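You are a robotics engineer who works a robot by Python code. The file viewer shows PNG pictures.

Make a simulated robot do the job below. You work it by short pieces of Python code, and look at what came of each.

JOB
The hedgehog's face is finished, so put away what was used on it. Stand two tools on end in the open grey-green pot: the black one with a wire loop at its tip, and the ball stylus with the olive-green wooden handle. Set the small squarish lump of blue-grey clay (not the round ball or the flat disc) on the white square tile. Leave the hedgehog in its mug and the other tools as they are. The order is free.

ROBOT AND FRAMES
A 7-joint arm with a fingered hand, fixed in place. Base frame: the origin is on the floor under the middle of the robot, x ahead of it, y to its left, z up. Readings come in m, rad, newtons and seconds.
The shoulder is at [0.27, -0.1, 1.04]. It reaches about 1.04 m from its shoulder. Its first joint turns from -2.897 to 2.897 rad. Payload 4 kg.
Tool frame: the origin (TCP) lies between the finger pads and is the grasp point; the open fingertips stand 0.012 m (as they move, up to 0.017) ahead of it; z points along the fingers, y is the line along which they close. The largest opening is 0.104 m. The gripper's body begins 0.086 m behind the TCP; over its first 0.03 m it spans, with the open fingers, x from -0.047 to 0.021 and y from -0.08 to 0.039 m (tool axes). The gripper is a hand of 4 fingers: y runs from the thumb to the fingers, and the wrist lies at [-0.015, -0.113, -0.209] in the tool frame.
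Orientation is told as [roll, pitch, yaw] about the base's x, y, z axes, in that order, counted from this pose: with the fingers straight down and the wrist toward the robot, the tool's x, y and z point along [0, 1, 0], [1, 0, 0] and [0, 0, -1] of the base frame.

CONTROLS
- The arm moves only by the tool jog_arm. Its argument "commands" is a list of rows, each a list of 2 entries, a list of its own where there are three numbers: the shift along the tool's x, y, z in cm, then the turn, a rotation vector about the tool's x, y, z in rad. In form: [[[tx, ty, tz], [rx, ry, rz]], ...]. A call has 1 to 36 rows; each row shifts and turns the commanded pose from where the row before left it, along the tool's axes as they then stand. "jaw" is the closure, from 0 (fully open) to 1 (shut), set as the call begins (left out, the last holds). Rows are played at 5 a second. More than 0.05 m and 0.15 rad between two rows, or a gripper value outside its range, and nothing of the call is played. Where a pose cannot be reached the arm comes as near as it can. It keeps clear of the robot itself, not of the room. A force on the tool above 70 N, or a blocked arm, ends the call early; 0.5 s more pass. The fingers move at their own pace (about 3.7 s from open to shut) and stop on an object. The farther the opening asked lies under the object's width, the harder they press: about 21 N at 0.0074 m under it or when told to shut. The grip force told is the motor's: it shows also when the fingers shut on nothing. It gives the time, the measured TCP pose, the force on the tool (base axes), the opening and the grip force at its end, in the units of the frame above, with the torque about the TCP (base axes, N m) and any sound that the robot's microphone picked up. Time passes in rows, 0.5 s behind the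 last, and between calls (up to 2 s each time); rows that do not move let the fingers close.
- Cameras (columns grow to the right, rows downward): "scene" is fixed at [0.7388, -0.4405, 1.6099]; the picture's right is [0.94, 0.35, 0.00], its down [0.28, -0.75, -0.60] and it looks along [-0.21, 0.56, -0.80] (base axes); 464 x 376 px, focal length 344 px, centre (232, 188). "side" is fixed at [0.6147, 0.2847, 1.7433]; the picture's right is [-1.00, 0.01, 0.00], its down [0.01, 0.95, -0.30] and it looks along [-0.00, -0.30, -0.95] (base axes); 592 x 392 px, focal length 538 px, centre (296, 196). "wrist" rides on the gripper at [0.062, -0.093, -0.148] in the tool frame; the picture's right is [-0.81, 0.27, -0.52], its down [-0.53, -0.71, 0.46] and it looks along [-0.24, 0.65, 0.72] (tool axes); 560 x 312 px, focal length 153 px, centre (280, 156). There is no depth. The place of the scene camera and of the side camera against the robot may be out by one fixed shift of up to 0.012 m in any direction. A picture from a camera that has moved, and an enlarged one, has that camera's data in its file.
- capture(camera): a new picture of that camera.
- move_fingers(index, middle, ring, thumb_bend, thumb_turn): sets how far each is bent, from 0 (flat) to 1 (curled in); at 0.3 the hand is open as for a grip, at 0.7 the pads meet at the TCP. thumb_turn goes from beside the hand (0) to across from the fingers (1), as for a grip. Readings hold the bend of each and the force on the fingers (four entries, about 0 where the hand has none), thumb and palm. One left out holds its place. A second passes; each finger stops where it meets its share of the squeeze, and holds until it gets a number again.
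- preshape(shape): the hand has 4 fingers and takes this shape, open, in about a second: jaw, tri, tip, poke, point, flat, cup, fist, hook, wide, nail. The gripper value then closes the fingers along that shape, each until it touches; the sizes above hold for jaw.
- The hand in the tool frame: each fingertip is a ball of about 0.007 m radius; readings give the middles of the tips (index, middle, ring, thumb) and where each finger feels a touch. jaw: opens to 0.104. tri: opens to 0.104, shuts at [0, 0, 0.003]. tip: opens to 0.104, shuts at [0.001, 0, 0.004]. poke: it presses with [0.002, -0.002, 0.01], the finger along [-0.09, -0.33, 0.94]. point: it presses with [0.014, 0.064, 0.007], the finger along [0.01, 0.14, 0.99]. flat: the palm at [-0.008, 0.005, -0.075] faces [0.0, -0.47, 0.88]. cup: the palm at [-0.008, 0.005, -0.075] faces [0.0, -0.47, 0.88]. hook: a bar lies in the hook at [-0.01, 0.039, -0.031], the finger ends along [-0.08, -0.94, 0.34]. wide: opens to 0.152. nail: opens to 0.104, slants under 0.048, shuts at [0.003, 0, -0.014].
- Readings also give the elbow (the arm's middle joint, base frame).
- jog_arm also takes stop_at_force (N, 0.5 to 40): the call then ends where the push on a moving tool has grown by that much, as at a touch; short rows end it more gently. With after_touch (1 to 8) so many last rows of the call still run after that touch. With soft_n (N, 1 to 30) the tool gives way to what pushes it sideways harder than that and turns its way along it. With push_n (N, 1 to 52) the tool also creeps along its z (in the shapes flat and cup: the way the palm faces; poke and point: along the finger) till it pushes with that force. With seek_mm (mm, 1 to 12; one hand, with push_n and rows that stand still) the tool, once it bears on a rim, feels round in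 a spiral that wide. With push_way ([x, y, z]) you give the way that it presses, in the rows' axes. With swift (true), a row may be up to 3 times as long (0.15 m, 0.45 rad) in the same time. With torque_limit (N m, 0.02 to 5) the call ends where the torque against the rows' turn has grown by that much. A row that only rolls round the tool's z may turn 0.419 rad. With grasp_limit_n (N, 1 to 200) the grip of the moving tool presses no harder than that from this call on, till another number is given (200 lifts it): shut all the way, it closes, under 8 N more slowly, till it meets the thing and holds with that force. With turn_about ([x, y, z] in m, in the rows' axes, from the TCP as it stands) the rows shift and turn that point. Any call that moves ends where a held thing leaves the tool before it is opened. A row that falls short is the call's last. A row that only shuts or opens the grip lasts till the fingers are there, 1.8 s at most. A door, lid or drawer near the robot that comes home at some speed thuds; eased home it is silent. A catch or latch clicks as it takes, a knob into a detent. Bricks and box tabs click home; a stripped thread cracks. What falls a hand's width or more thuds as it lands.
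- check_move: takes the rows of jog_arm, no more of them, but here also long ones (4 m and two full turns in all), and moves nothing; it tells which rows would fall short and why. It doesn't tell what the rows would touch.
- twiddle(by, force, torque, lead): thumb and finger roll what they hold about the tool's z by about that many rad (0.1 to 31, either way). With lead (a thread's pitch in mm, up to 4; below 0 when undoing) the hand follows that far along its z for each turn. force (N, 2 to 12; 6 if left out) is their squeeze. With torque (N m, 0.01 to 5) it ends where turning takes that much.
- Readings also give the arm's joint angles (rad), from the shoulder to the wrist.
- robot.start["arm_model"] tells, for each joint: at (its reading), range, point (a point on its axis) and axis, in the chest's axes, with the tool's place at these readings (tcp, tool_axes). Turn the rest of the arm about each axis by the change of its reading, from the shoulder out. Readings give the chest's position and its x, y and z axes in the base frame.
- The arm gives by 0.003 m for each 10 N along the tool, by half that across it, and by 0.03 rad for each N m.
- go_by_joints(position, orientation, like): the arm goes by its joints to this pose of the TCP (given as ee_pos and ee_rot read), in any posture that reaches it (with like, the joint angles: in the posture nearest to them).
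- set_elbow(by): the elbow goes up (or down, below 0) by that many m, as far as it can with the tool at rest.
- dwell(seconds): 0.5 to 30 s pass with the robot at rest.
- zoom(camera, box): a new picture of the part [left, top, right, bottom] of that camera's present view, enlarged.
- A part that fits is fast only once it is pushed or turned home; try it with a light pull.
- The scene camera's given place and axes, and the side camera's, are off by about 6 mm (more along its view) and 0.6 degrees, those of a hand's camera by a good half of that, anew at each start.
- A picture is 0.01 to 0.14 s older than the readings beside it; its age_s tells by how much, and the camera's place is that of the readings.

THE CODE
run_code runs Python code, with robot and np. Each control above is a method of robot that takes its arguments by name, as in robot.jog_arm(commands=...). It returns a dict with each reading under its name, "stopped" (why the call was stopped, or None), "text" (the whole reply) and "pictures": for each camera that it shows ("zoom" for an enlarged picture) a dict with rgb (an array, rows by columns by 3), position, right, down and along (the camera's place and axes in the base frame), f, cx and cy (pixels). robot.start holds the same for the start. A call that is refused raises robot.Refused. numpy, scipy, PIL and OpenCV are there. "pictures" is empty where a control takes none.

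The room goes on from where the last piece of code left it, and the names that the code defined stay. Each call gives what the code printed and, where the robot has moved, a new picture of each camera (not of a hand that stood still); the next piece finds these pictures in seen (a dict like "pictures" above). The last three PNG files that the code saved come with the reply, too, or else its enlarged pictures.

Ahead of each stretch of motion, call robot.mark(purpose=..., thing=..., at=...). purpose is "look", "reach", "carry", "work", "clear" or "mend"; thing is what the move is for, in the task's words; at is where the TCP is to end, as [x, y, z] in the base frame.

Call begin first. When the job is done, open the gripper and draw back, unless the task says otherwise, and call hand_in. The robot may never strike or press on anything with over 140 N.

Request:
begin()

```text
The code runs in /workdir/runs/start0.
time: 0.0
ee_pos: [0.4515, 0.3372, 1.1266]
ee_rot: [0.0, 0.001, 0.001]
ft_force: [0.8, 0.3, -0.5]
wrist_torque: [-0.01, 0.0, 0.0]
gripper_width: 0.1035
grasp_force: 0.1
shape: jaw
bend: [0.3, 0.3, 0.3, 0.3, 0.97]
finger forces: [0.0, 0.0, 0.0, 0.0, 0.0, 0.0]
fingertips: [[0.0066, 0.0577, 0.0033], [-0.012, 0.0592, 0.0042], [-0.0277, 0.0585, -0.0005], [-0.0002, -0.0595, 0.0022]]
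joint angles: [-1.41, 0.072, 0.005, 1.937, -0.716, 1.134, 1.73]
elbow: [0.2804, -0.0315, 1.4592]
chest position: [0.272, 0.0003, 1.0394]
chest axes: [[1.0, -0.0002, -0.0013], [0.0002, 1.0, 0.0], [0.0013, 0.0, 1.0]]
at 0 s; pictures: scene, wrist, side
```

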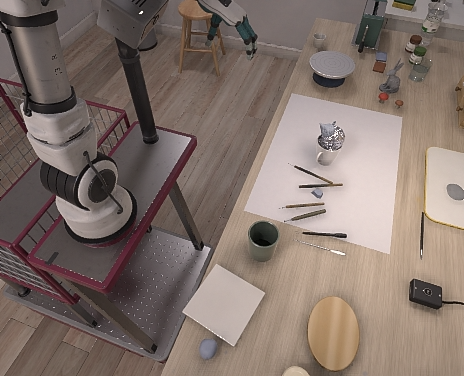

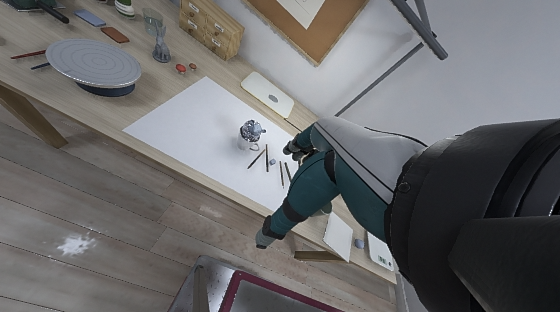

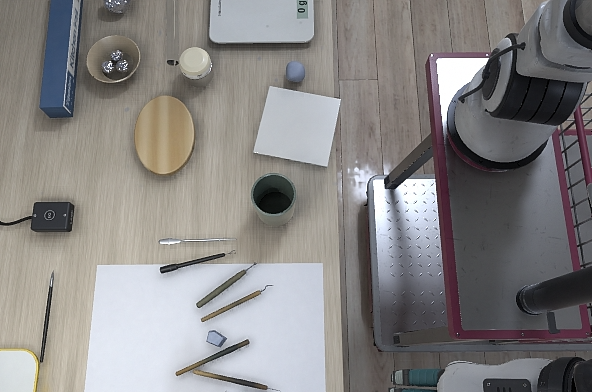

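```python
from PIL import Image
def save(p,name): Image.fromarray(np.asarray(p['rgb']).astype(np.uint8)).save(name)
print(robot.start.keys())
print(robot.start['arm_model'])
for k,p in robot.start['pictures'].items():
    print(k,{a:(b if a!='rgb' else b.shape) for a,b in p.items()})
z1=robot.zoom(camera='side',box=[150,225,290,335])['pictures']['zoom']; save(z1,'z1.png')
z2=robot.zoom(camera='side',box=[160,300,300,392])['pictures']['zoom']; save(z2,'z2.png')
z3=robot.zoom(camera='scene',box=[240,150,360,270])['pictures']['zoom']; save(z3,'z3.png')
print({a:(b if a!='rgb' else b.shape) for a,b in z1.items()})
```

```text
dict_keys(['stopped', 'text', 'time', 'ee_pos', 'ee_rot', 'ft_force', 'wrist_torque', 'gripper_width', 'grasp_force', 'shape', 'bend', 'finger forces', 'fingertips', 'joint angles', 'elbow', 'chest position', 'chest axes', 'pictures', 'arm_model'])
{'at': [-1.40988, 0.07086, 0.00576, 1.93679, -0.71611, 1.13516, 1.72927], 'range': [[-2.86234, 2.86234], [-1.46608, 2.05949], [-2.56563, 2.56563], [0.03491, 2.56563], [-2.86234, 2.86234], [-2.00713, 2.00713], [-3.00197, 3.00197]], 'point': [[-0.0012, -0.1, -0.143], [-0.0014, -0.1, 0.001], [-0.0001, -0.0911, 0.1279], [0.0091, -0.0309, 0.4212], [0.0285, 0.0936, 0.4066], [0.0645, 0.3224, 0.2985], [0.1067, 0.3224, 0.2426]], 'axis': [[0.0013, 0.0, -1.0], [-0.9871, 0.1603, -0.0013], [0.01, 0.0699, 0.9975], [-0.988, 0.1547, -0.0009], [0.1405, 0.8952, -0.4229], [-0.7877, -0.1577, -0.5956], [0.6031, -0.0002, -0.7976]], 'slides': [False, False, False, False, False, False, False], 'tcp': [0.1783, 0.3374, 0.0894], 'tool_axes': [[0.0003, 1.0, 0.0], [1.0, -0.0003, 0.0017], [0.0017, 0.0, -1.0]]}
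scene {'position': array([ 0.7388, -0.4405,  1.6099]), 'right': array([0.9372, 0.3487, 0.    ]), 'down': array([ 0.2795, -0.7513, -0.5978]), 'along': array([-0.2085,  0.5603, -0.8016]), 'f': 343.6, 'cx': 232.0, 'cy': 188.0, 'age_s': 0.098, 'rgb': (376, 464, 3)}
wrist {'position': array([0.3581, 0.4003, 1.2741]), 'right': array([ 0.2752, -0.8106,  0.517 ]), 'down': array([-0.7146, -0.5322, -0.454 ]), 'along': array([ 0.6431, -0.2443, -0.7257]), 'f': 152.7, 'cx': 280.0, 'cy': 156.0, 'age_s': 0.07, 'rgb': (312, 560, 3)}
side {'position': array([0.6147, 0.2847, 1.7433]), 'right': array([-1.    ,  0.0079,  0.    ]), 'down': array([ 0.0076,  0.9546, -0.2977]), 'along': array([-0.0024, -0.2977, -0.9547]), 'f': 538.5, 'cx': 296.0, 'cy': 196.0, 'age_s': 0.078, 'rgb': (392, 592, 3)}
{'position': array([0.6147, 0.2847, 1.7433]), 'right': array([-1.    ,  0.0079,  0.    ]), 'down': array([ 0.0076,  0.9546, -0.2977]), 'along': array([-0.0024, -0.2977, -0.9547]), 'f': 1919.0, 'cx': 566.8, 'cy': -103.3, 'age_s': 0.078, 'rgb': (392, 592, 3)}
at 0 s; pictures: z1.png, z2.png, z3.png
```

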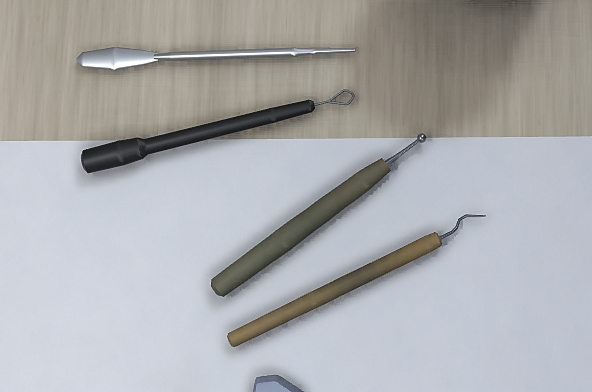

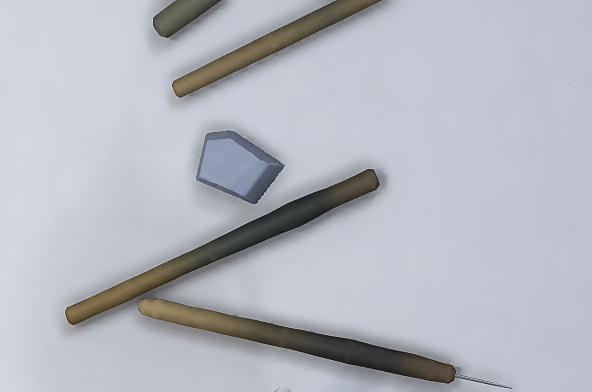

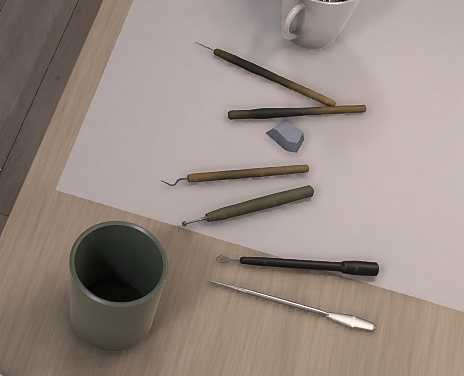

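```python
def Z(cam,box,name):
    p=robot.zoom(camera=cam,box=box)['pictures']['zoom']; save(p,name); return p
z4=Z('side',[225,160,325,235],'z4.png')
z5=Z('scene',[225,210,302,272],'z5.png')
z6=Z('scene',[277,196,354,258],'z6.png')
```

```text
at 0 s; pictures: z4.png, z5.png, z6.png
```

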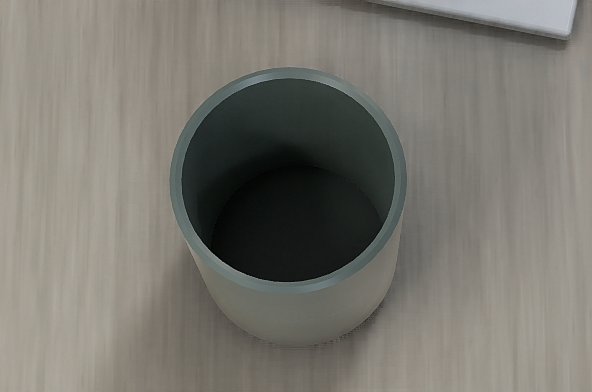

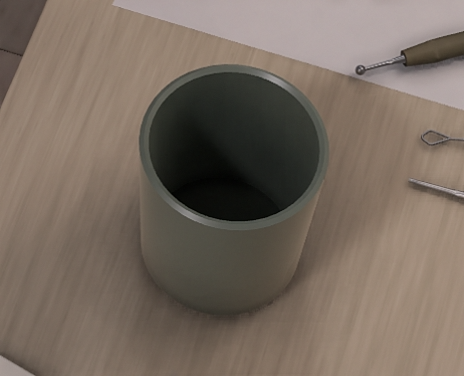

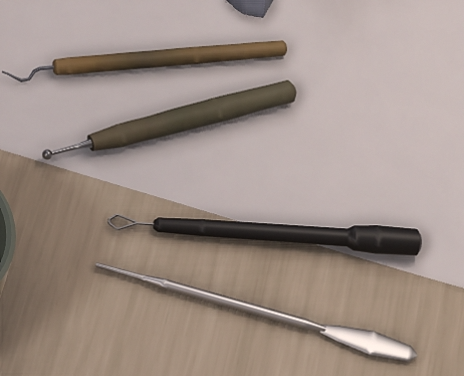

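```python
z7=Z('side',[191,320,245,356],'z7.png')
z8=Z('scene',[298,176,338,208],'z8.png')
z9=Z('scene',[165,255,300,365],'z9.png')
```

```text
at 0 s; pictures: z7.png, z8.png, z9.png
```

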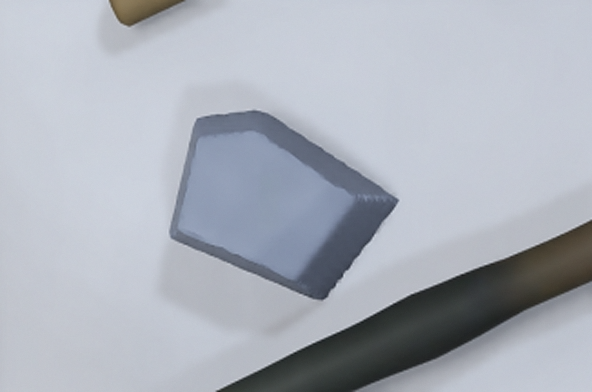

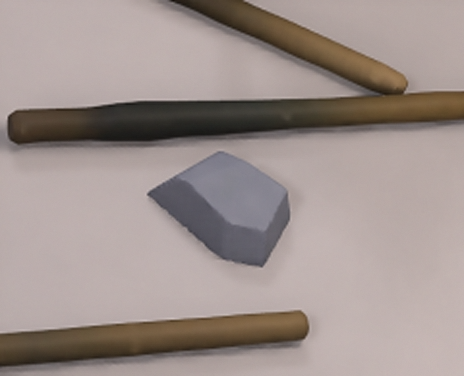

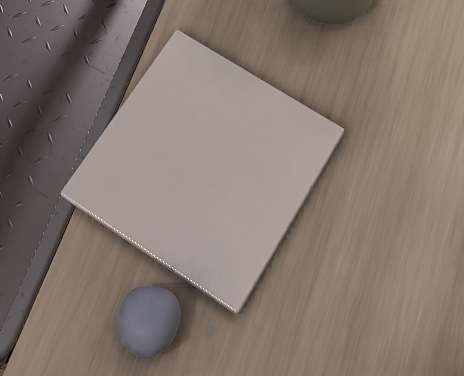

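```python
z10=Z('side',[210,55,390,175],'z10.png')
z11=Z('side',[155,238,265,311],'z11.png')
z12=Z('scene',[280,105,380,186],'z12.png')
```

```text
at 0 s; pictures: z10.png, z11.png, z12.png
```

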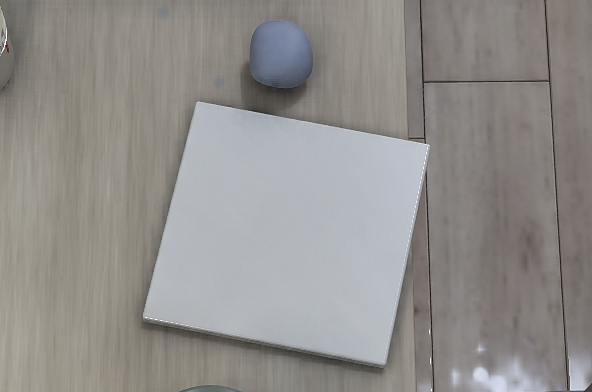

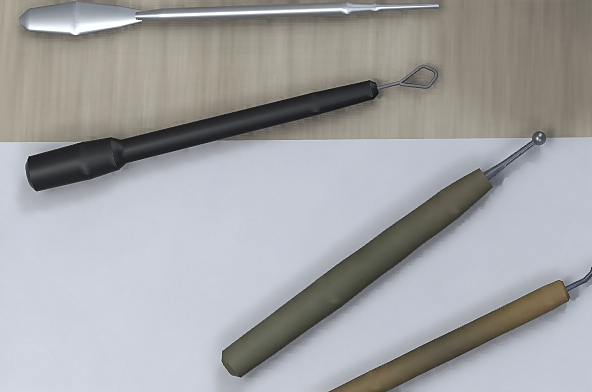

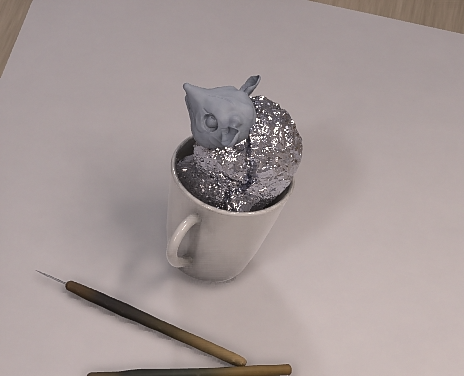

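```python
np.set_printoptions(precision=4,suppress=True,linewidth=160)
def ray(p,u,v):
    d=np.array(p['along'])+np.array(p['right'])*(u-p['cx'])/p['f']+np.array(p['down'])*(v-p['cy'])/p['f']
    return np.array(p['position']),d/np.linalg.norm(d)
def tri(*obs):
    A=np.zeros((3,3));b=np.zeros(3);rs=[ray(*o) for o in obs]
    for o,d in rs:
        M=np.eye(3)-np.outer(d,d);A+=M;b+=M@o
    x=np.linalg.solve(A,b)
    return x,[round(float(np.linalg.norm(np.cross(x-o,d))),4) for o,d in rs]
def onz(p,u,v,z):
    o,d=ray(p,u,v);return o+d*(z-o[2])/d[2]
def proj(p,x):
    d=np.array(x)-p['position'];zz=d@p['along']
    return np.array([p['cx']+p['f']*(d@p['right'])/zz,p['cy']+p['f']*(d@p['down'])/zz])
S0=robot.start['pictures']
M={'ball':((z11,539,138),(z6,47,154)),
'olive_front':((z11,485,177),(z6,91,143)),
'olive_end':((z11,231,364),(z6,293,91)),
'loop_tip':((z11,437,74),(z6,108,221)),
'black_front':((z11,377,89),(z6,154,225)),
'black_end':((z11,30,174),(z6,420,242)),
'silver_tip':((z11,439,6),(z6,96,265)),
'silver_end':((z11,19,19),(z6,416,356)),
'brown_front':((z11,566,290),(z6,54,67)),
'brown_end':((z1,230,340),(z6,286,48)),
'pot':((z4,288,180),(z5,234,147)),
'tile1':((z10,197,102),(z9,238,310)),
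'tile2':((z10,429,145),(z9,61,193)),
'tile3':((z10,385,364),(z9,177,30)),
'tile4':((z10,143,318),(z9,344,129)),
'clayA':((z7,398,201),(z8,147,194)),
'clayB':((z7,356,198),(z8,177,177)),
'clayC':((z7,255,131),(z8,226,223)),
'clayD':((z7,199,137),(z8,265,231)),
'clayE':((z7,178,232),(z8,287,193)),
'clayF':((z7,297,281),(z8,221,153)),
'paper':((S0['side'],323,263),(z3,57,189)),
'needle':((z2,512,387),(z3,195,42)),
'dk_end':((z2,377,178),(z3,228,115)),
'dk_end2':((z2,68,316),(z3,366,108)),
}
for k,o in M.items(): print(k,*tri(*o))
zw=Z('wrist',[225,110,365,190],'zw.png')
```

```text
ball [0.6954 0.1053 0.7409] [0.0057, 0.0057]
olive_front [0.714  0.1188 0.741 ] [0.0057, 0.0057]
olive_end [0.8    0.1823 0.742 ] [0.0064, 0.0064]
loop_tip [0.7322 0.0815 0.7372] [0.0059, 0.0059]
black_front [0.7533 0.0868 0.7376] [0.006, 0.006]
black_end [0.8724 0.1169 0.7447] [0.0065, 0.0065]
silver_tip [0.7325 0.0569 0.7365] [0.0062, 0.0062]
silver_end [0.8813 0.0606 0.7391] [0.0063, 0.0063]
brown_front [0.6853 0.1578 0.7382] [0.0056, 0.0056]
brown_end [0.7922 0.2083 0.7399] [0.006, 0.006]
pot [ 0.6583 -0.004   0.8252] [0.0057, 0.0057]
tile1 [ 0.672  -0.2658  0.742 ] [0.0071, 0.0071]
tile2 [ 0.5241 -0.2355  0.7387] [0.0062, 0.0062]
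tile3 [ 0.5558 -0.088   0.7394] [0.0063, 0.0063]
tile4 [ 0.7036 -0.1191  0.741 ] [0.0065, 0.0065]
clayA [0.7441 0.2403 0.734 ] [0.0053, 0.0053]
clayB [0.75   0.2403 0.7447] [0.0056, 0.0056]
clayC [0.7662 0.2293 0.7455] [0.0049, 0.0049]
clayD [0.776  0.2303 0.7454] [0.0054, 0.0054]
clayE [0.779  0.2454 0.7445] [0.0054, 0.0054]
clayF [0.7594 0.2533 0.7434] [0.0056, 0.0056]
paper [0.5686 0.1043 0.7347] [0.0065, 0.0065]
needle [0.6468 0.3305 0.7371] [0.0056, 0.0056]
dk_end [0.7038 0.2459 0.7389] [0.005, 0.005]
dk_end2 [0.8323 0.3007 0.7416] [0.0056, 0.0056]
at 0 s; pictures: zw.png
```

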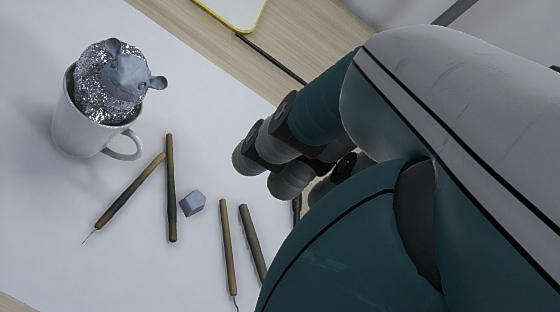

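```python
from scipy.spatial.transform import Rotation as Ro, Slerp
from scipy.optimize import least_squares
am=robot.start['arm_model']
CH=np.array(robot.start['chest position']); CA=np.array(robot.start['chest axes']).T
q0=np.array(am['at']); RG=np.array(am['range']); PT=np.array(am['point']); AX=np.array(am['axis']); AX/=np.linalg.norm(AX,axis=1)[:,None]
def fk(q,all=False):
    R=np.eye(3);t=np.zeros(3);pts=[]
    for i in range(7):
        pts.append(CH+CA@(R@PT[i]+t))
        Ri=Ro.from_rotvec(AX[i]*(q[i]-q0[i])).as_matrix()
        t=t+R@(PT[i]-Ri@PT[i]);R=R@Ri
    p=CH+CA@(R@np.array(am['tcp'])+t);Rt=CA@R@np.array(am['tool_axes']).T
    return (p,Rt,np.array(pts)) if all else (p,Rt)
R0=np.array([[0,1,0],[1,0,0],[0,0,-1.]]).T
def rpy2R(r): return Ro.from_euler('xyz',r).as_matrix()@R0
def R2rpy(R): return Ro.from_matrix(R@R0.T).as_euler('xyz')
def Rt(yaw,tilt=0,tx=0):
    # yaw about base z (deg), then a turn about the tool's y, then about tool x
    return Ro.from_euler('z',yaw,degrees=True).as_matrix()@R0@Ro.from_euler('y',tilt,degrees=True).as_matrix()@Ro.from_euler('x',tx,degrees=True).as_matrix()
def ik(p,R,qs,w=0.01):
    def f(q):
        a,b=fk(q);return np.r_[(a-p)*3,Ro.from_matrix(b@R.T).as_rotvec(),w*(q-qs)]
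    s=least_squares(f,np.clip(qs,RG[:,0]+1e-3,RG[:,1]-1e-3),bounds=(RG[:,0],RG[:,1]))
    return s.x,np.linalg.norm(s.fun[:6])
print(fk(q0,True))
for nm,p,R in [('clay62',[.764,.24,.745],Rt(62)),('clay-118',[.764,.24,.745],Rt(-118)),('tile',[.614,-.177,.75],Rt(0)),('tile30',[.614,-.177,.75],Rt(30)),
   ('black-76',[.78,.093,.745],Rt(-76)),('black104',[.78,.093,.745],Rt(104)),('ol-54',[.73,.13,.745],Rt(-54)),('ol126',[.73,.13,.745],Rt(126))]:
    q,e=ik(np.array(p),R,q0);print(nm,q,round(e,4),fk(q,True)[2][[3,5]].ravel())
print(Rt(-76,-60))
for tilt in (-45,-65):
  qs=ik(np.array([.78,.093,.745]),Rt(-76),q0)[0]
  for yaw in range(-90,130,30):
    q,e=ik(np.array([.658,0,.84]),Rt(yaw,tilt),qs);qs=q;print(tilt,yaw,q,round(e,4),fk(q,True)[2][[3,5]].ravel())
for tilt in (65,):
  qs=ik(np.array([.78,.093,.745]),Rt(104),q0)[0]
  for yaw in range(120,-130,-30):
    q,e=ik(np.array([.658,0,.84]),Rt(yaw,tilt),qs);qs=q;print(tilt,yaw,q,round(e,4),fk(q,True)[2][[3,5]].ravel())
print('nose',tri((z12,185,85),(zw,106,42)),'ear',tri((z12,258,77),(zw,165,82)),'handle',tri((z12,172,247),(zw,141,152)))
print(onz(z12,215,283,.735))
```

```text
(array([0.4505, 0.3377, 1.1286]), array([[ 0.0005,  1.    ,  0.0004],
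       [ 1.    , -0.0005, -0.    ],
       [-0.    ,  0.0004, -1.    ]]), array([[ 0.2706, -0.0997,  0.8964],
       [ 0.2706, -0.0997,  1.0404],
       [ 0.272 , -0.0908,  1.1673],
       [ 0.2816, -0.0306,  1.4606],
       [ 0.301 ,  0.0939,  1.446 ],
       [ 0.337 ,  0.3227,  1.3378],
       [ 0.3791,  0.3227,  1.2819]]))
clay62 [-0.609   0.8489 -0.1703  1.9499 -1.1118 -0.5027  0.6443] 0.0004 [0.557  0.0916 1.291  0.7241 0.1328 0.9544]
clay-118 [-0.8183  1.1328 -0.222   1.2254 -0.049   1.3921  2.7431] 0.0003 [0.551  0.1866 1.1849 0.8039 0.3471 0.9543]
tile [-0.1784  0.8526 -0.6103  2.5656 -0.6723 -0.966   0.4889] 0.1228 [ 0.6102 -0.0619  1.2948  0.5434 -0.2127  0.9546]
tile30 [ 0.0971  0.7764 -0.4601  2.5656 -1.0383 -0.9877  0.073 ] 0.0104 [ 0.5901 -0.1488  1.3178  0.5268 -0.249   0.9588]
black-76 [-0.8368  0.931  -0.3605  1.7991 -0.4835  0.7352  2.3165] 0.0001 [0.524  0.16   1.2635 0.738  0.1994 0.9543]
black104 [-0.2536  0.9013 -0.1318  1.7885 -2.0604 -0.8782  0.5966] 0.0004 [ 0.6177 -0.0153  1.2725  0.822  -0.0134  0.9543]
ol-54 [-1.043   0.8841 -0.4445  2.0039 -0.6983  0.4813  2.33  ] 0.0002 [0.4623 0.1947 1.2813 0.6512 0.213  0.9543]
ol126 [-0.3657  0.9011 -0.1333  1.7894 -2.2356 -0.9633  0.4839] 0.0004 [0.6061 0.0229 1.2725 0.8088 0.0471 0.9543]
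[[ 0.4851  0.2419 -0.8403]
 [ 0.121  -0.9703 -0.2095]
 [-0.866   0.     -0.5   ]]
-45 -90 [-0.5507  0.8355 -0.2248  1.7768 -0.2423  1.4344  1.763 ] 0.0001 [0.5657 0.0709 1.2959 0.7953 0.1134 0.9986]
-45 -60 [-0.6854  0.7736 -0.1931  1.9249 -0.566   1.2433  1.6803] 0.0001 [0.5267 0.0996 1.3163 0.7203 0.1669 0.9986]
-45 -30 [-0.8108  0.6913 -0.1855  2.1487 -0.9621  1.0142  1.7196] 0.0001 [0.4832 0.1131 1.342  0.6285 0.1757 0.9986]
-45 0 [-0.8559  0.612  -0.1603  2.4074 -1.5634  0.8732  1.9564] 0.0002 [0.4564 0.1044 1.3648 0.5446 0.1374 0.9986]
-45 30 [-0.7255  0.5802 -0.0866  2.5656 -2.2333  0.9196  2.1194] 0.0784 [0.4719 0.074  1.3732 0.5138 0.0837 0.9976]
-45 60 [ 0.1396  0.6201  0.5297  2.5656 -2.8623  0.9012  1.7174] 0.2224 [ 0.5453 -0.118   1.3654  0.559   0.0018  1.0071]
-45 90 [ 1.1016  1.1712  1.2024  2.5656 -2.8623  0.4376  0.5277] 0.1399 [ 0.483  -0.4363  1.192   0.5744 -0.1244  0.9989]
-45 120 [ 1.1654  1.0907  1.141   2.4912 -2.8623 -0.1001  0.1772] 0.0001 [ 0.4553 -0.4382  1.2214  0.5958 -0.1669  0.9986]
-65 -90 [-0.4722  0.9971 -0.1676  1.5951 -0.2452  1.7253  1.5613] 0.0002 [0.61   0.066  1.2374 0.8413 0.1134 0.9421]
-65 -60 [-0.625   0.9384 -0.1232  1.744  -0.5764  1.5492  1.4913] 0.0001 [0.57   0.1101 1.259  0.7601 0.1899 0.9421]
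-65 -30 [-0.7638  0.8542 -0.0892  1.9913 -0.9399  1.3356  1.5463] 0.0001 [0.523  0.1369 1.2889 0.6514 0.2155 0.9421]
-65 0 [-0.8582  0.7802 -0.0633  2.2894 -1.4201  1.1921  1.7604] 0.0001 [0.4862 0.1458 1.3137 0.5446 0.1834 0.9421]
-65 30 [-0.8417  0.7732 -0.0437  2.5656 -2.031   1.2822  2.0401] 0.0216 [0.4884 0.1413 1.316  0.4731 0.1087 0.9396]
-65 60 [-0.7556  0.9087 -0.1596  2.5656 -2.6405  1.4539  2.0825] 0.2516 [0.5362 0.1416 1.27   0.499  0.0546 0.9039]
-65 90 [-1.2274  1.731  -0.9171  2.5656 -2.8623  2.0071  3.002 ] 0.2987 [ 0.4403  0.2801  0.9487  0.513  -0.0782  0.8523]
-65 120 [-1.4673  1.8924 -1.0038  2.5656 -2.8623  2.0071  3.002 ] 0.5192 [ 0.3452  0.2902  0.886   0.5121 -0.0478  0.8571]
65 120 [-0.4006  1.0985 -0.3649  1.5265 -2.6504 -1.8495  1.2454] 0.0002 [ 0.6397  0.0409  1.2     0.8844 -0.0002  0.9148]
65 90 [-0.2638  1.0579 -0.4064  1.6719 -2.3162 -1.7852  1.367 ] 0.0 [ 0.6489 -0.0141  1.2165  0.854  -0.1134  0.9148]
65 60 [-0.1616  0.9922 -0.4467  1.9235 -1.9792 -1.674   1.3907] 0.0001 [ 0.6433 -0.0566  1.2421  0.7711 -0.1963  0.9148]
65 30 [-0.095   0.9339 -0.4669  2.23   -1.595  -1.5976  1.3202] 0.0001 [ 0.6329 -0.0834  1.2639  0.6578 -0.2265  0.9148]
65 0 [-0.0713  0.9223 -0.4167  2.5414 -1.1013 -1.6443  1.2056] 0.0001 [ 0.6309 -0.0904  1.2674  0.5446 -0.1961  0.9148]
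65 -30 [-0.0534  1.0573 -0.1904  2.5656 -0.5168 -1.7675  1.2475] 0.2148 [ 0.6592 -0.0867  1.2145  0.5211 -0.1392  0.8665]
65 -60 [-0.0601  1.1942  0.5225  2.5656  0.6538 -2.0071  1.201 ] 0.2208 [ 0.6758 -0.0555  1.164   0.472   0.0515  0.8641]
65 -90 [-0.0654  1.1419  0.7871  2.5511  1.3104 -2.0071  1.431 ] 0.0001 [ 0.6654 -0.0456  1.191   0.462   0.1134  0.9148]
65 -120 [-0.0602  1.1813  0.8877  2.2406  1.7634 -2.0033  1.5123] 0.0001 [ 0.67   -0.0447  1.178   0.5449  0.1962  0.9148]
nose (array([0.7282, 0.4065, 0.8956]), [0.0215, 0.0215]) ear (array([0.7506, 0.3647, 0.9151]), [0.0131, 0.0131]) handle (array([0.7415, 0.3309, 0.8025]), [0.005, 0.005])
[0.7742 0.3666 0.735 ]
at 0 s; pictures: none, as the robot has not moved
```

```python
w1=Z('wrist',[226,130,319,182],'w1.png')
w2=Z('wrist',[300,210,393,262],'w2.png')
s1=Z('scene',[195,5,272,67],'s1.png')
```

```text
at 0 s; pictures: w1.png, w2.png, s1.png
```

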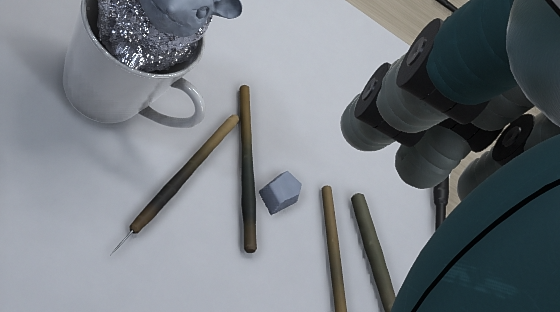

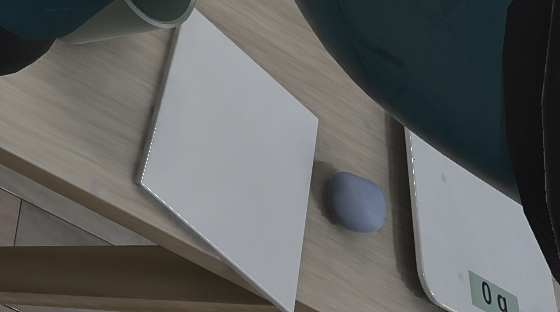

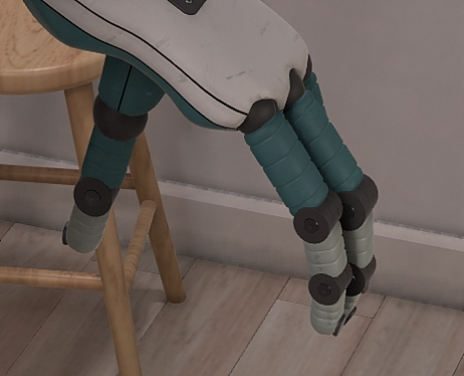

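```python
w3=Z('wrist',[105,68,230,138],'w3.png')
s2=Z('scene',[282,60,412,165],'s2.png')
w4=Z('wrist',[220,205,313,257],'w4.png')
```

```text
at 0 s; pictures: w3.png, s2.png, w4.png
```

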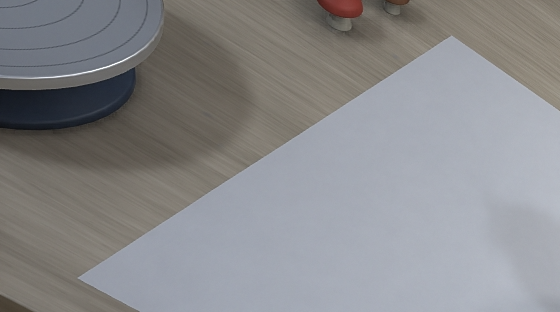

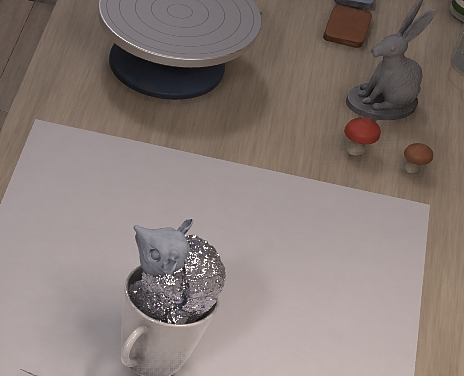

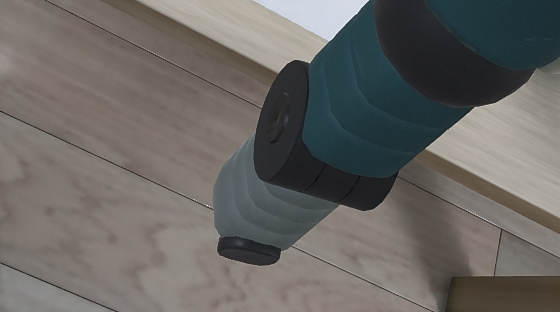

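```python
def cname(p):
    if np.allclose(p['position'],S0['scene']['position'],atol=1e-3): return 0
    if np.allclose(p['position'],S0['side']['position'],atol=1e-3): return 1
    return 2
OB={k:list(v) for k,v in M.items()}
def add(k,*o): OB.setdefault(k,[]).extend(o)
add('needle',(w1,111,255)); add('dk_end',(w1,250,251)); add('dk_end2',(w1,244,86)); add('brown_end',(w1,326,187)); add('olive_end',(w1,357,196))
add('tile4',(w2,318,119)); add('tile2',(w2,141,182))
OB['tile2'].pop(); add('tile3',(w2,141,182)); OB['tile4'].pop(); add('tile1',(w2,318,119))
add('cball',(w2,357,202),(z10,281,54),(z9,149,321))
add('paper2',(w3,78,278),(s2,35,119)); add('paper3',(w3,452,36),(s2,430,205))
def corr(p,c):
    i=cname(p);B=np.array([p['right'],p['down'],p['along']]).T
    U,_,Vt=np.linalg.svd(B);B=U@Vt
    B2=B@Ro.from_rotvec(c[i,3:]).as_matrix()
    return dict(position=np.array(p['position'])+B@c[i,:3],right=B2[:,0],down=B2[:,1],along=B2[:,2],f=p['f'],cx=p['cx'],cy=p['cy'])
KN=[] # known points (pic,u,v,X,sigma_m)
ZK={} # known heights
def BA(verbose=True):
    keys=list(OB);X0=np.array([tri(*OB[k])[0] for k in keys])
    sig=np.array([[.006,.006,.008,.007,.007,.007]]*2+[[.002,.002,.003,.004,.004,.004]])
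    pics={id(o[0]):o[0] for k in keys for o in OB[k]}; pics.update({id(o[0]):o[0] for o in KN})
    def f(x):
        c=x[:18].reshape(3,6);X=x[18:].reshape(-1,3);r=list((c/sig).ravel())
        cp={i:corr(p,c) for i,p in pics.items()}
        for k,Xk in zip(keys,X):
            for p,u,v in OB[k]:
                dist=np.linalg.norm(Xk-p['position']);s=np.hypot(1.0,p['f']*0.0005/dist)
                r+=list((proj(cp[id(p)],Xk)-[u,v])/s)
            if k in ZK: r.append((Xk[2]-ZK[k][0])/ZK[k][1])
        for p,u,v,Xk,s in KN:
            dist=np.linalg.norm(Xk-p['position']);r+=list((proj(cp[id(p)],Xk)-[u,v])/(p['f']*s/dist))
        D=dict(zip(keys,X))
        r+=[(D['paper'][2]-D['paper2'][2])/.0005,(D['paper'][2]-D['paper3'][2])/.0005]+[(D['tile1'][2]-D[t][2])/.0005 for t in('tile2','tile3','tile4')]
        return np.array(r)
    s=least_squares(f,np.r_[np.zeros(18),X0.ravel()],loss='soft_l1',f_scale=2,x_scale=0.005)
    c=s.x[:18].reshape(3,6);D=dict(zip(keys,s.x[18:].reshape(-1,3)))
    if verbose:
        print(c)
        for k in keys: print(k,D[k],[np.round(proj(corr(p,c),D[k])-[u,v],1).tolist() for p,u,v in OB[k]])
        for p,u,v,Xk,_ in KN: print('kn',proj(corr(p,c),Xk)-[u,v])
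    return c,D
C,D=BA()
st=robot.start
Rs=rpy2R(st['ee_rot']);tips=[np.array(st['ee_pos'])+Rs@np.array(t) for t in st['fingertips']]
for nm,p in (('s1',s1),('w1',w1),('w4',w4)): print(nm,[proj(p,t).round() for t in tips],[proj(corr(p,C),t).round() for t in tips])
```

```text
[[ 0.0019 -0.0025  0.0021  0.008   0.0009  0.0058]
 [-0.0044  0.0025 -0.0069 -0.0018 -0.0068 -0.0006]
 [ 0.0003  0.001   0.0001  0.0017 -0.0019  0.0035]]
ball [0.7004 0.1117 0.7512] [[0.3, -0.0], [0.3, 0.0]]
olive_front [0.7189 0.1252 0.751 ] [[0.3, -0.0], [0.3, 0.0]]
olive_end [0.8046 0.1886 0.7509] [[-1.4, 0.3], [-1.5, 0.0], [0.2, -0.1]]
loop_tip [0.7371 0.088  0.7471] [[0.3, -0.0], [0.2, 0.0]]
black_front [0.758  0.0933 0.7473] [[0.1, -0.0], [0.1, 0.0]]
black_end [0.8768 0.1235 0.7529] [[-0.7, 0.0], [-0.6, -0.0]]
silver_tip [0.7373 0.0635 0.7464] [[-0.1, 0.0], [-0.1, -0.0]]
silver_end [0.8856 0.0673 0.7473] [[0.5, -0.0], [0.5, 0.0]]
brown_front [0.6905 0.1639 0.7487] [[0.2, -0.0], [0.2, 0.0]]
brown_end [0.7969 0.2146 0.749 ] [[-0.5, 0.3], [-0.7, 0.1], [0.2, -0.1]]
pot [0.6634 0.0025 0.8346] [[-0.0, 0.0], [-0.0, -0.0]]
tile1 [ 0.6766 -0.2577  0.7523] [[0.4, 0.5], [-0.6, 1.0], [-0.7, -0.6]]
tile2 [ 0.5306 -0.2268  0.7523] [[0.4, -0.3], [0.5, -0.1]]
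tile3 [ 0.5622 -0.0803  0.7522] [[-0.7, 0.1], [0.3, -0.7], [0.5, 0.8]]
tile4 [ 0.7083 -0.1117  0.7522] [[0.2, -0.5], [0.3, -0.4]]
clayA [0.7491 0.2463 0.7441] [[0.9, -0.1], [0.6, 0.1]]
clayB [0.755  0.2462 0.7545] [[-0.9, 0.1], [-0.7, -0.1]]
clayC [0.7711 0.2354 0.7551] [[3.6, -0.3], [2.6, 0.2]]
clayD [0.7808 0.2364 0.7549] [[0.8, -0.1], [0.6, 0.0]]
clayE [0.7838 0.2514 0.7541] [[0.4, -0.0], [0.3, 0.0]]
clayF [0.7644 0.2593 0.7532] [[-1.1, 0.1], [-0.8, -0.1]]
paper [0.5747 0.1115 0.7441] [[-0.6, 0.8], [-0.5, 0.4]]
needle [0.6521 0.3356 0.749 ] [[-0.8, -0.2], [-0.9, -0.3], [-0.3, 0.0]]
dk_end [0.7091 0.2517 0.7498] [[0.2, -0.4], [0.5, -0.2], [-0.3, 0.0]]
dk_end2 [0.8371 0.307  0.7501] [[-0.1, 0.5], [-0.3, 0.2], [0.4, 0.1]]
cball [ 0.6237 -0.286   0.7628] [[-0.3, 0.1], [-0.5, -0.3], [-0.3, -0.3]]
paper2 [0.573  0.7075 0.7441] [[-0.0, 0.4], [0.5, -0.3]]
paper3 [0.996  0.7084 0.744 ] [[0.4, -0.5], [-0.4, -0.0]]
s1 [array([361., 248.]), array([350., 274.]), array([337., 283.]), array([ 99., 202.])] [array([349., 271.]), array([339., 296.]), array([326., 306.]), array([ 87., 226.])]
w1 [array([364., 117.]), array([424., 155.]), array([484., 182.]), array([220., 643.])] [array([364., 114.]), array([424., 152.]), array([485., 179.]), array([222., 639.])]
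w4 [array([ 400., -333.]), array([ 460., -295.]), array([ 520., -268.]), array([256., 193.])] [array([ 400., -336.]), array([ 460., -298.]), array([ 521., -271.]), array([258., 189.])]
at 0 s; pictures: none, as the robot has not moved
```

```python
KN+= [(s1,85,237,tips[3],.0015),(s1,326,319,tips[2],.0015),(w1,366,125,tips[0],.0015),(w1,420,163,tips[1],.0015)]
C,D=BA()
def path(P0,Ra,wps,v=0.18,w=0.62,ease=0.35,nmin=2):
    """smooth path from (P0,Ra) by way of wps [(p,R),...]; corners rounded. gives list of poses at 5 Hz"""
    Ps=[np.array(P0,float)]+[np.array(a,float) for a,_ in wps];Rs=[Ra]+[b for _,b in wps]
    T=[0]
    for i in range(len(wps)):
        T.append(T[-1]+max(np.linalg.norm(Ps[i+1]-Ps[i])/v,Ro.from_matrix(Rs[i].T@Rs[i+1]).magnitude()/w,1e-3))
    T=np.array(T);Ps=np.array(Ps);sl=Slerp(T,Ro.from_matrix(Rs))
    n=max(nmin,int(np.ceil((T[-1]+2*ease)/0.2)));out=[]
    k=np.linspace(-ease,ease,21);wk=np.hanning(23)[1:-1];wk/=wk.sum()
    for t in np.linspace(-ease,T[-1]+ease,n+1)[1:]:
        tt=np.clip(t+k,0,T[-1])
        out.append((np.array([np.interp(tt,T,Ps[:,j])@wk for j in range(3)]),sl(tt).mean(weights=wk).as_matrix()))
    return out
def torows(P0,Ra,poses):
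    rows=[];p,R=np.array(P0,float),Ra
    for a,b in poses:
        rows.append([(100*R.T@(a-p)).round(4).tolist(),Ro.from_matrix(R.T@b).as_rotvec().round(5).tolist()]);p,R=a,b
    return rows
last=robot.start
def pose(r=None):
    r=r or last;return np.array(r['ee_pos']),rpy2R(r['ee_rot'])
def show(r):
    print({k:r.get(k) for k in('stopped','time','ee_pos','ee_rot','ft_force','wrist_torque','gripper_width','grasp_force','finger forces','fingertips','joint angles')})
def go(wps,v=0.18,w=0.62,ease=0.35,check=False,**kw):
    global last
    P,R=pose();rows=torows(P,R,path(P,R,wps,v,w,ease))
    if check: print(len(rows),robot.check_move(commands=rows)['text']);return
    last=robot.jog_arm(commands=rows,**kw);print(last['text']);return last
zt=D['paper'][2]
top=np.array([D['clay'+k] for k in 'BCDEF']);print(top.mean(0),zt)
go([([0.770,0.247,0.80],Rt(62))],check=True)
```

```text
[[ 0.003  -0.0073  0.0042  0.0089  0.0005  0.0054]
 [-0.0037  0.0033 -0.0081 -0.0029 -0.0066 -0.0011]
 [ 0.0004 -0.0009 -0.002   0.0029 -0.0013  0.004 ]]
ball [0.6991 0.1148 0.7571] [[0.3, -0.0], [0.3, 0.0]]
olive_front [0.7175 0.1283 0.757 ] [[0.3, -0.0], [0.3, 0.0]]
olive_end [0.8027 0.1914 0.7569] [[-1.5, 0.3], [-1.5, 0.0], [0.2, -0.1]]
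loop_tip [0.7356 0.0913 0.753 ] [[0.3, -0.0], [0.2, 0.0]]
black_front [0.7564 0.0966 0.7531] [[0.1, -0.0], [0.1, 0.0]]
black_end [0.8746 0.1266 0.7588] [[-0.7, 0.0], [-0.7, -0.0]]
silver_tip [0.7358 0.0669 0.7522] [[-0.2, 0.0], [-0.1, -0.0]]
silver_end [0.8833 0.0708 0.7531] [[0.4, -0.0], [0.4, 0.0]]
brown_front [0.6892 0.1668 0.7547] [[0.2, -0.0], [0.2, 0.0]]
brown_end [0.7951 0.2173 0.755 ] [[-0.5, 0.3], [-0.7, 0.1], [0.2, -0.1]]
pot [0.6624 0.0061 0.84  ] [[-0.0, 0.0], [-0.0, -0.0]]
tile1 [ 0.6755 -0.2527  0.7578] [[0.4, 0.4], [-0.6, 0.9], [-0.7, -0.6]]
tile2 [ 0.5303 -0.222   0.7577] [[0.4, -0.3], [0.5, -0.1]]
tile3 [ 0.5617 -0.0762  0.7577] [[-0.7, 0.3], [0.4, -0.6], [0.6, 0.9]]
tile4 [ 0.707  -0.1074  0.7577] [[0.2, -0.4], [0.3, -0.3]]
clayA [0.7474 0.2487 0.7502] [[0.9, -0.1], [0.7, 0.1]]
clayB [0.7533 0.2487 0.7606] [[-0.9, 0.1], [-0.7, -0.1]]
clayC [0.7694 0.2379 0.7611] [[3.6, -0.3], [2.6, 0.2]]
clayD [0.779  0.2389 0.761 ] [[0.8, -0.1], [0.6, 0.0]]
clayE [0.782  0.2539 0.7601] [[0.4, -0.0], [0.3, 0.0]]
clayF [0.7626 0.2617 0.7593] [[-1.0, 0.1], [-0.7, -0.1]]
paper [0.5741 0.1143 0.7508] [[-0.6, 0.6], [-0.4, 0.2]]
needle [0.6509 0.3375 0.7551] [[-0.8, -0.2], [-0.8, -0.3], [-0.3, 0.0]]
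dk_end [0.7077 0.2541 0.7559] [[0.3, -0.4], [0.5, -0.1], [-0.3, 0.0]]
dk_end2 [0.8349 0.3091 0.7562] [[-0.1, 0.4], [-0.3, 0.2], [0.4, 0.1]]
cball [ 0.623  -0.2808  0.7681] [[-0.3, 0.1], [-0.5, -0.3], [-0.3, -0.3]]
paper2 [0.5721 0.7069 0.7509] [[-0.1, 0.3], [0.4, -0.0]]
paper3 [0.9928 0.708  0.7508] [[0.4, -0.5], [-0.4, -0.0]]
kn [ 0.7601 -0.0897]
kn [-1.182  -1.2427]
kn [-2.9406 -1.8396]
kn [ 2.4623 -2.1594]
[0.7693 0.2482 0.7604] 0.750825976580408
17 every row is in reach
fingertips at the last pose, as now bent (base frame): [[0.791, 0.301, 0.799], [0.806, 0.294, 0.798], [0.821, 0.285, 0.802], [0.741, 0.195, 0.8]]
at 0 s; pictures: scene, wrist, side
```

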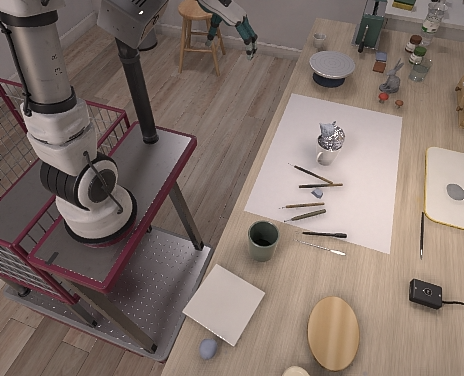

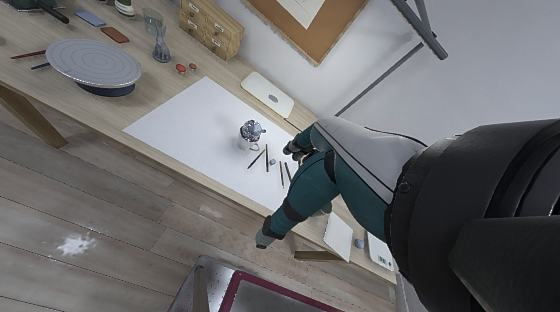

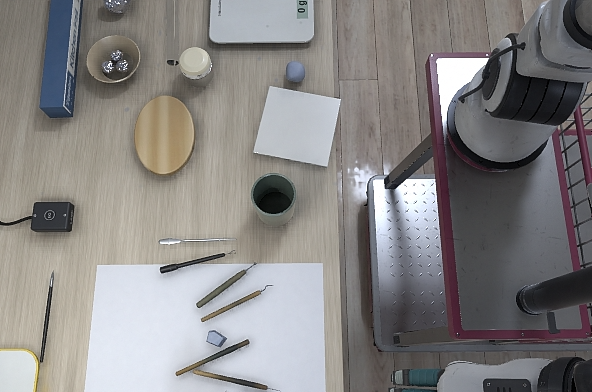

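```python
robot.mark(purpose='reach',thing='small squarish lump of blue-grey clay',at=[0.769,0.247,0.761])
last=robot.preshape(shape='tip');print(last['text'])
r=go([([0.755,0.245,0.86],Rt(58)),([0.769,0.247,0.805],Rt(62))],v=0.2,jaw=0.67)
```

```text
time: 0.9
ee_pos: [0.4516, 0.3371, 1.1265]
ee_rot: [0.0, 0.001, 0.001]
ft_force: [0.0, 0.7, 0.7]
wrist_torque: [0.0, -0.03, 0.01]
gripper_width: 0.103
grasp_force: 0.0
shape: tip
bend: [0.31, 0.9, 0.92, 0.3, 0.97]
finger forces: [0.0, 0.0, 0.0, 0.0, 0.0, 0.0]
fingertips: [[0.0015, 0.0582, 0.0028], [-0.0088, -0.0042, -0.0416], [-0.025, -0.0072, -0.0498], [-0.0002, -0.0595, 0.0022]]
joint angles: [-1.408, 0.072, 0.005, 1.937, -0.716, 1.134, 1.728]
elbow: [0.2804, -0.0315, 1.4592]
chest position: [0.272, 0.0004, 1.0394]
chest axes: [[1.0, 0.0, -0.0013], [0.0, 1.0, 0.0], [0.0013, 0.0, 1.0]]
time: 5.3
ee_pos: [0.7661, 0.2464, 0.807]
ee_rot: [0.001, 0.003, 1.082]
ft_force: [-0.5, -0.2, 0.0]
wrist_torque: [0.0, 0.01, -0.03]
gripper_width: 0.0332
grasp_force: 0.2
shape: tip
bend: [0.56, 0.93, 0.95, 0.56, 1.0]
finger forces: [0.1, 0.0, 0.0, 0.0, 0.0, 0.0]
fingertips: [[-0.0001, 0.0235, 0.0042], [-0.0089, -0.0039, -0.0467], [-0.0255, -0.0075, -0.0551], [-0.0002, -0.025, 0.0041]]
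joint angles: [-0.466, 0.712, 0.024, 1.953, -1.351, -0.339, 0.831]
elbow: [0.5425, 0.0377, 1.3353]
joints allow a turn about the tool's z of: [0.873, -4.014]
chest position: [0.2725, 0.0004, 1.0392]
chest axes: [[1.0, 0.0, -0.0018], [0.0, 1.0, 0.0], [0.0018, 0.0, 1.0]]
at 5 s; pictures: scene, wrist, side
```

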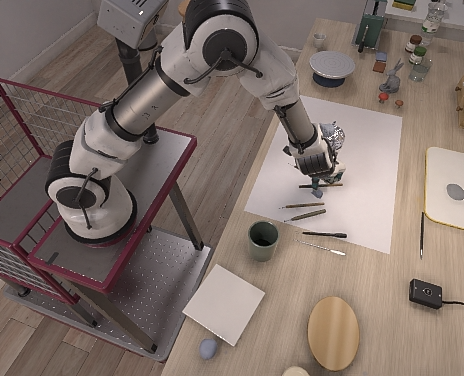

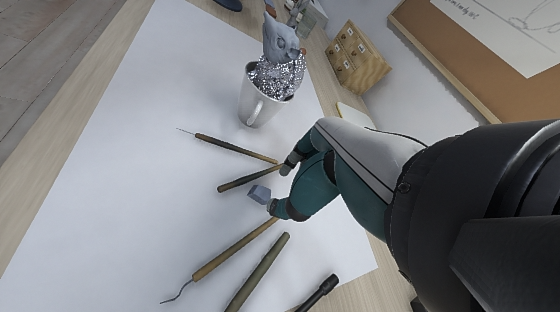

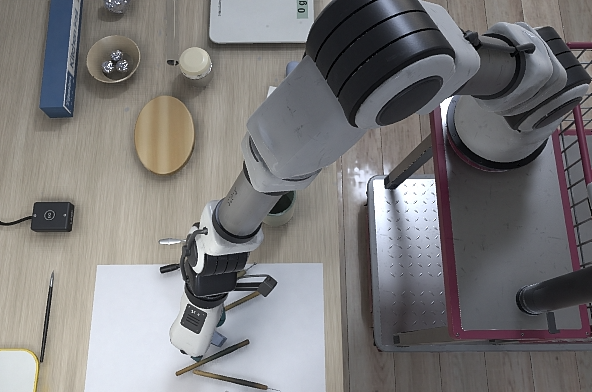

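```python
a1=Z('wrist',[205,152,325,219],'a1.png')
a2=Z('wrist',[150,200,350,312],'a2.png')
a3=Z('scene',[285,155,350,208],'a3.png')
rr=robot.capture(camera='wrist');print(rr['text']);print({k:v for k,v in rr['pictures']['wrist'].items() if k!='rgb'})
P,R=pose();tp=[P+R@np.array(t) for t in last['fingertips']]
for nm,p in (('a1',a1),('a2',a2),('a3',a3)):
    print(nm,[proj(corr(p,C),tp[i]).round() for i in (0,3)],{k:proj(corr(p,C),D[k]).round().tolist() for k in D if k[:4] in('clay','dk_e','oliv','brow','blac')})
```

```text
taken
{'position': array([0.6685, 0.1943, 0.957 ]), 'right': array([ 0.8454, -0.137 ,  0.5163]), 'down': array([ 0.1358, -0.8796, -0.4558]), 'along': array([ 0.5166,  0.4554, -0.725 ]), 'f': 152.7, 'cx': 280.0, 'cy': 156.0, 'age_s': 0.091}
a1 [array([358.,  97.]), array([305., 255.])] {'olive_front': [88.0, 808.0], 'olive_end': [386.0, 394.0], 'black_front': [270.0, 929.0], 'black_end': [614.0, 595.0], 'brown_front': [-52.0, 605.0], 'brown_end': [349.0, 306.0], 'clayA': [195.0, 211.0], 'clayB': [226.0, 202.0], 'clayC': [279.0, 237.0], 'clayD': [306.0, 233.0], 'clayE': [308.0, 186.0], 'clayF': [250.0, 162.0], 'dk_end': [63.0, 187.0], 'dk_end2': [403.0, 55.0]}
a2 [array([368., -76.]), array([337.,  19.])] {'olive_front': [207.0, 349.0], 'olive_end': [385.0, 102.0], 'black_front': [316.0, 422.0], 'black_end': [521.0, 222.0], 'brown_front': [123.0, 228.0], 'brown_end': [363.0, 49.0], 'clayA': [271.0, -8.0], 'clayB': [290.0, -13.0], 'clayC': [321.0, 8.0], 'clayD': [337.0, 6.0], 'clayE': [338.0, -22.0], 'clayF': [304.0, -37.0], 'dk_end': [192.0, -22.0], 'dk_end2': [395.0, -101.0]}
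a3 [array([285., 179.]), array([211., 240.])] {'olive_front': [52.0, 458.0], 'olive_end': [288.0, 397.0], 'black_front': [126.0, 554.0], 'black_end': [438.0, 574.0], 'brown_front': [9.0, 368.0], 'brown_end': [281.0, 346.0], 'clayA': [184.0, 266.0], 'clayB': [201.0, 256.0], 'clayC': [233.0, 284.0], 'clayD': [256.0, 289.0], 'clayE': [269.0, 266.0], 'clayF': [228.0, 241.0], 'dk_end': [100.0, 225.0], 'dk_end2': [411.0, 209.0]}
at 5 s; pictures: a1.png, a2.png, a3.png
```

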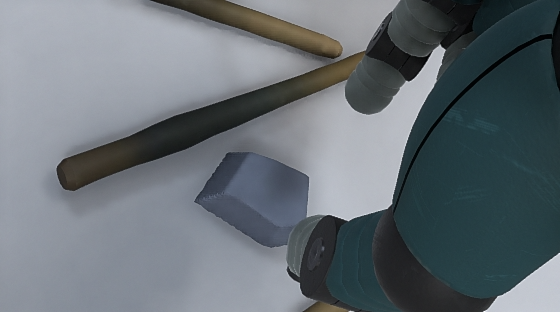

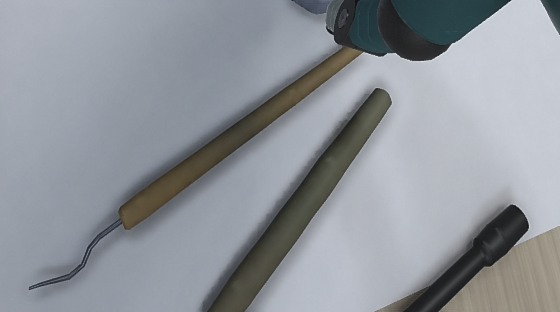

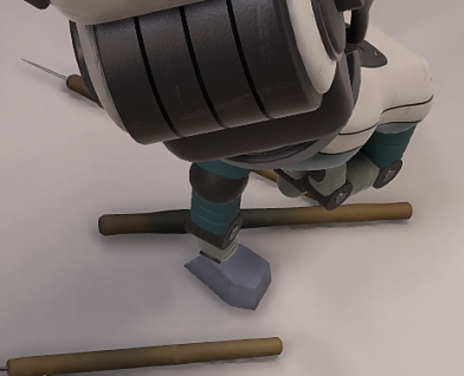

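```python
add('clayA',(a1,195,201));add('clayF',(a1,248,153));add('clayE',(a1,309,177));add('clayB',(a1,223,193));add('clayC',(a1,277,226));add('dk_end',(a1,63,175))
add('brown_front',(a2,123,218));add('olive_end',(a2,384,93));add('black_end',(a2,520,213))
KN+=[(a1,365,95,tp[0],.001),(a3,213,245,tp[3],.001)]
C,D=BA()
zt=D['paper'][2]
R=Rt(62);c0=np.array([D['clay'+k] for k in 'BCDEF']).mean(0);print('c0',c0)
z7c=corr(z7,C);z8c=corr(z8,C);a1c=corr(a1,C)
for k in 'ABCDEF': print(k,(R.T@(D['clay'+k]-c0)*1000).round(1))
for nm,p,u,v in (('Cb',z7c,262,111),('Cb',z8c,222,260),('Db',z8c,262,267),('Cb',a1c,268,247),('Fb',z7c,324,300),('Fb',a1c,227,154),('Eb',z7c,170,236)):
    print(nm,(R.T@(onz(p,u,v,zt)-c0)*1000).round(1))
for k in ('dk_end','dk_end2','brown_end','brown_front'): print(k,(R.T@(D[k]-c0)*1000).round(1))
```

```text
[[ 0.0035 -0.0075  0.0081  0.0106  0.      0.0039]
 [-0.0031  0.004  -0.0066 -0.005  -0.0064 -0.003 ]
 [-0.0002 -0.0002 -0.0027  0.0043 -0.0042  0.0041]]
ball [0.698  0.1176 0.757 ] [[0.3, -0.0], [0.3, 0.0]]
olive_front [0.7163 0.131  0.7568] [[0.3, -0.0], [0.3, 0.0]]
olive_end [0.8012 0.1945 0.7568] [[-1.6, 1.2], [-1.4, -0.4], [-0.2, -0.3], [0.0, 1.5]]
loop_tip [0.7344 0.0942 0.7528] [[0.3, -0.0], [0.2, 0.0]]
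black_front [0.7552 0.0995 0.753 ] [[0.1, -0.0], [0.1, 0.0]]
black_end [0.8732 0.13   0.7586] [[-1.2, 1.0], [-0.2, -0.5], [-0.5, 1.2]]
silver_tip [0.7346 0.0698 0.752 ] [[-0.2, 0.0], [-0.1, -0.0]]
silver_end [0.8819 0.074  0.7528] [[0.5, -0.0], [0.4, 0.0]]
brown_front [0.6878 0.1692 0.7548] [[0.7, -0.8], [-0.3, 0.0], [0.5, -0.4]]
brown_end [0.7935 0.22   0.755 ] [[-0.5, 0.3], [-0.7, 0.1], [0.2, -0.1]]
pot [0.6615 0.0088 0.8396] [[0.0, -0.0], [0.0, 0.0]]
tile1 [ 0.675  -0.2491  0.7572] [[0.5, 0.4], [-0.6, 0.8], [-0.5, -0.8]]
tile2 [ 0.5301 -0.2188  0.7572] [[0.4, -0.3], [0.5, -0.0]]
tile3 [ 0.5611 -0.0734  0.7571] [[-0.6, 0.3], [0.3, -0.4], [0.5, 0.8]]
tile4 [ 0.7062 -0.1041  0.7572] [[0.2, -0.4], [0.3, -0.3]]
clayA [0.746  0.2513 0.7503] [[0.5, -0.5], [0.7, 0.1], [-0.3, -0.3]]
clayB [0.7517 0.2512 0.7601] [[0.1, -0.0], [-1.5, 0.9], [1.3, -1.1]]
clayC [0.7679 0.2406 0.761 ] [[3.9, -0.1], [2.4, 0.3], [0.2, 0.1]]
clayD [0.7775 0.2415 0.761 ] [[0.7, -0.1], [0.5, 0.0]]
clayE [0.7806 0.2563 0.7606] [[-0.8, -1.3], [0.9, -0.5], [-1.5, -0.2]]
clayF [0.7611 0.2642 0.7591] [[-0.7, 0.1], [-1.1, 0.4], [0.5, -0.4]]
paper [0.5733 0.1166 0.7513] [[-0.6, 0.4], [-0.4, 0.1]]
needle [0.6494 0.3397 0.7553] [[-0.8, -0.3], [-0.9, -0.3], [-0.3, -0.0]]
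dk_end [0.7062 0.2566 0.756 ] [[0.3, -0.3], [0.5, -0.2], [-0.3, -0.1], [0.0, 0.2]]
dk_end2 [0.8332 0.3117 0.7564] [[-0.2, 0.4], [-0.3, 0.2], [0.4, 0.1]]
cball [ 0.6226 -0.2774  0.7673] [[-0.2, 0.0], [-0.4, -0.3], [-0.3, -0.2]]
paper2 [0.5703 0.7088 0.7513] [[-0.1, 0.3], [0.5, -0.1]]
paper3 [0.9903 0.7106 0.7512] [[0.2, -0.3], [-0.2, -0.1]]
kn [1.3202 0.3535]
kn [ 0.0943 -0.3827]
kn [ 1.8997 -3.2304]
kn [ 7.1051 -3.5845]
kn [-3.1922  0.7354]
kn [0.172  0.2795]
c0 [0.7677 0.2508 0.7604]
A [19.4 -9.8 10.1]
B [14.4 -7.1  0.2]
C [-4.9 -8.9 -0.7]
D [-13.   -3.6  -0.6]
E [-8.7 10.9 -0.3]
F [12.2  8.8  1.3]
Cb [ -7.6 -11.7   9.1]
Cb [ -8.2 -12.6   9.1]
Db [-16.7  -6.5   9.1]
Cb [ -7.8 -12.    9.1]
Fb [16.6  9.6  9.1]
Fb [16.6  8.7  9.1]
Eb [-10.9  12.6   9.1]
dk_end [ 57.1 -23.7   4.3]
dk_end2 [-29.2  84.5   4. ]
brown_end [-37.2 -15.1   5.4]
brown_front [  32.3 -109.6    5.5]
at 5 s; pictures: none, as the robot has not moved
```

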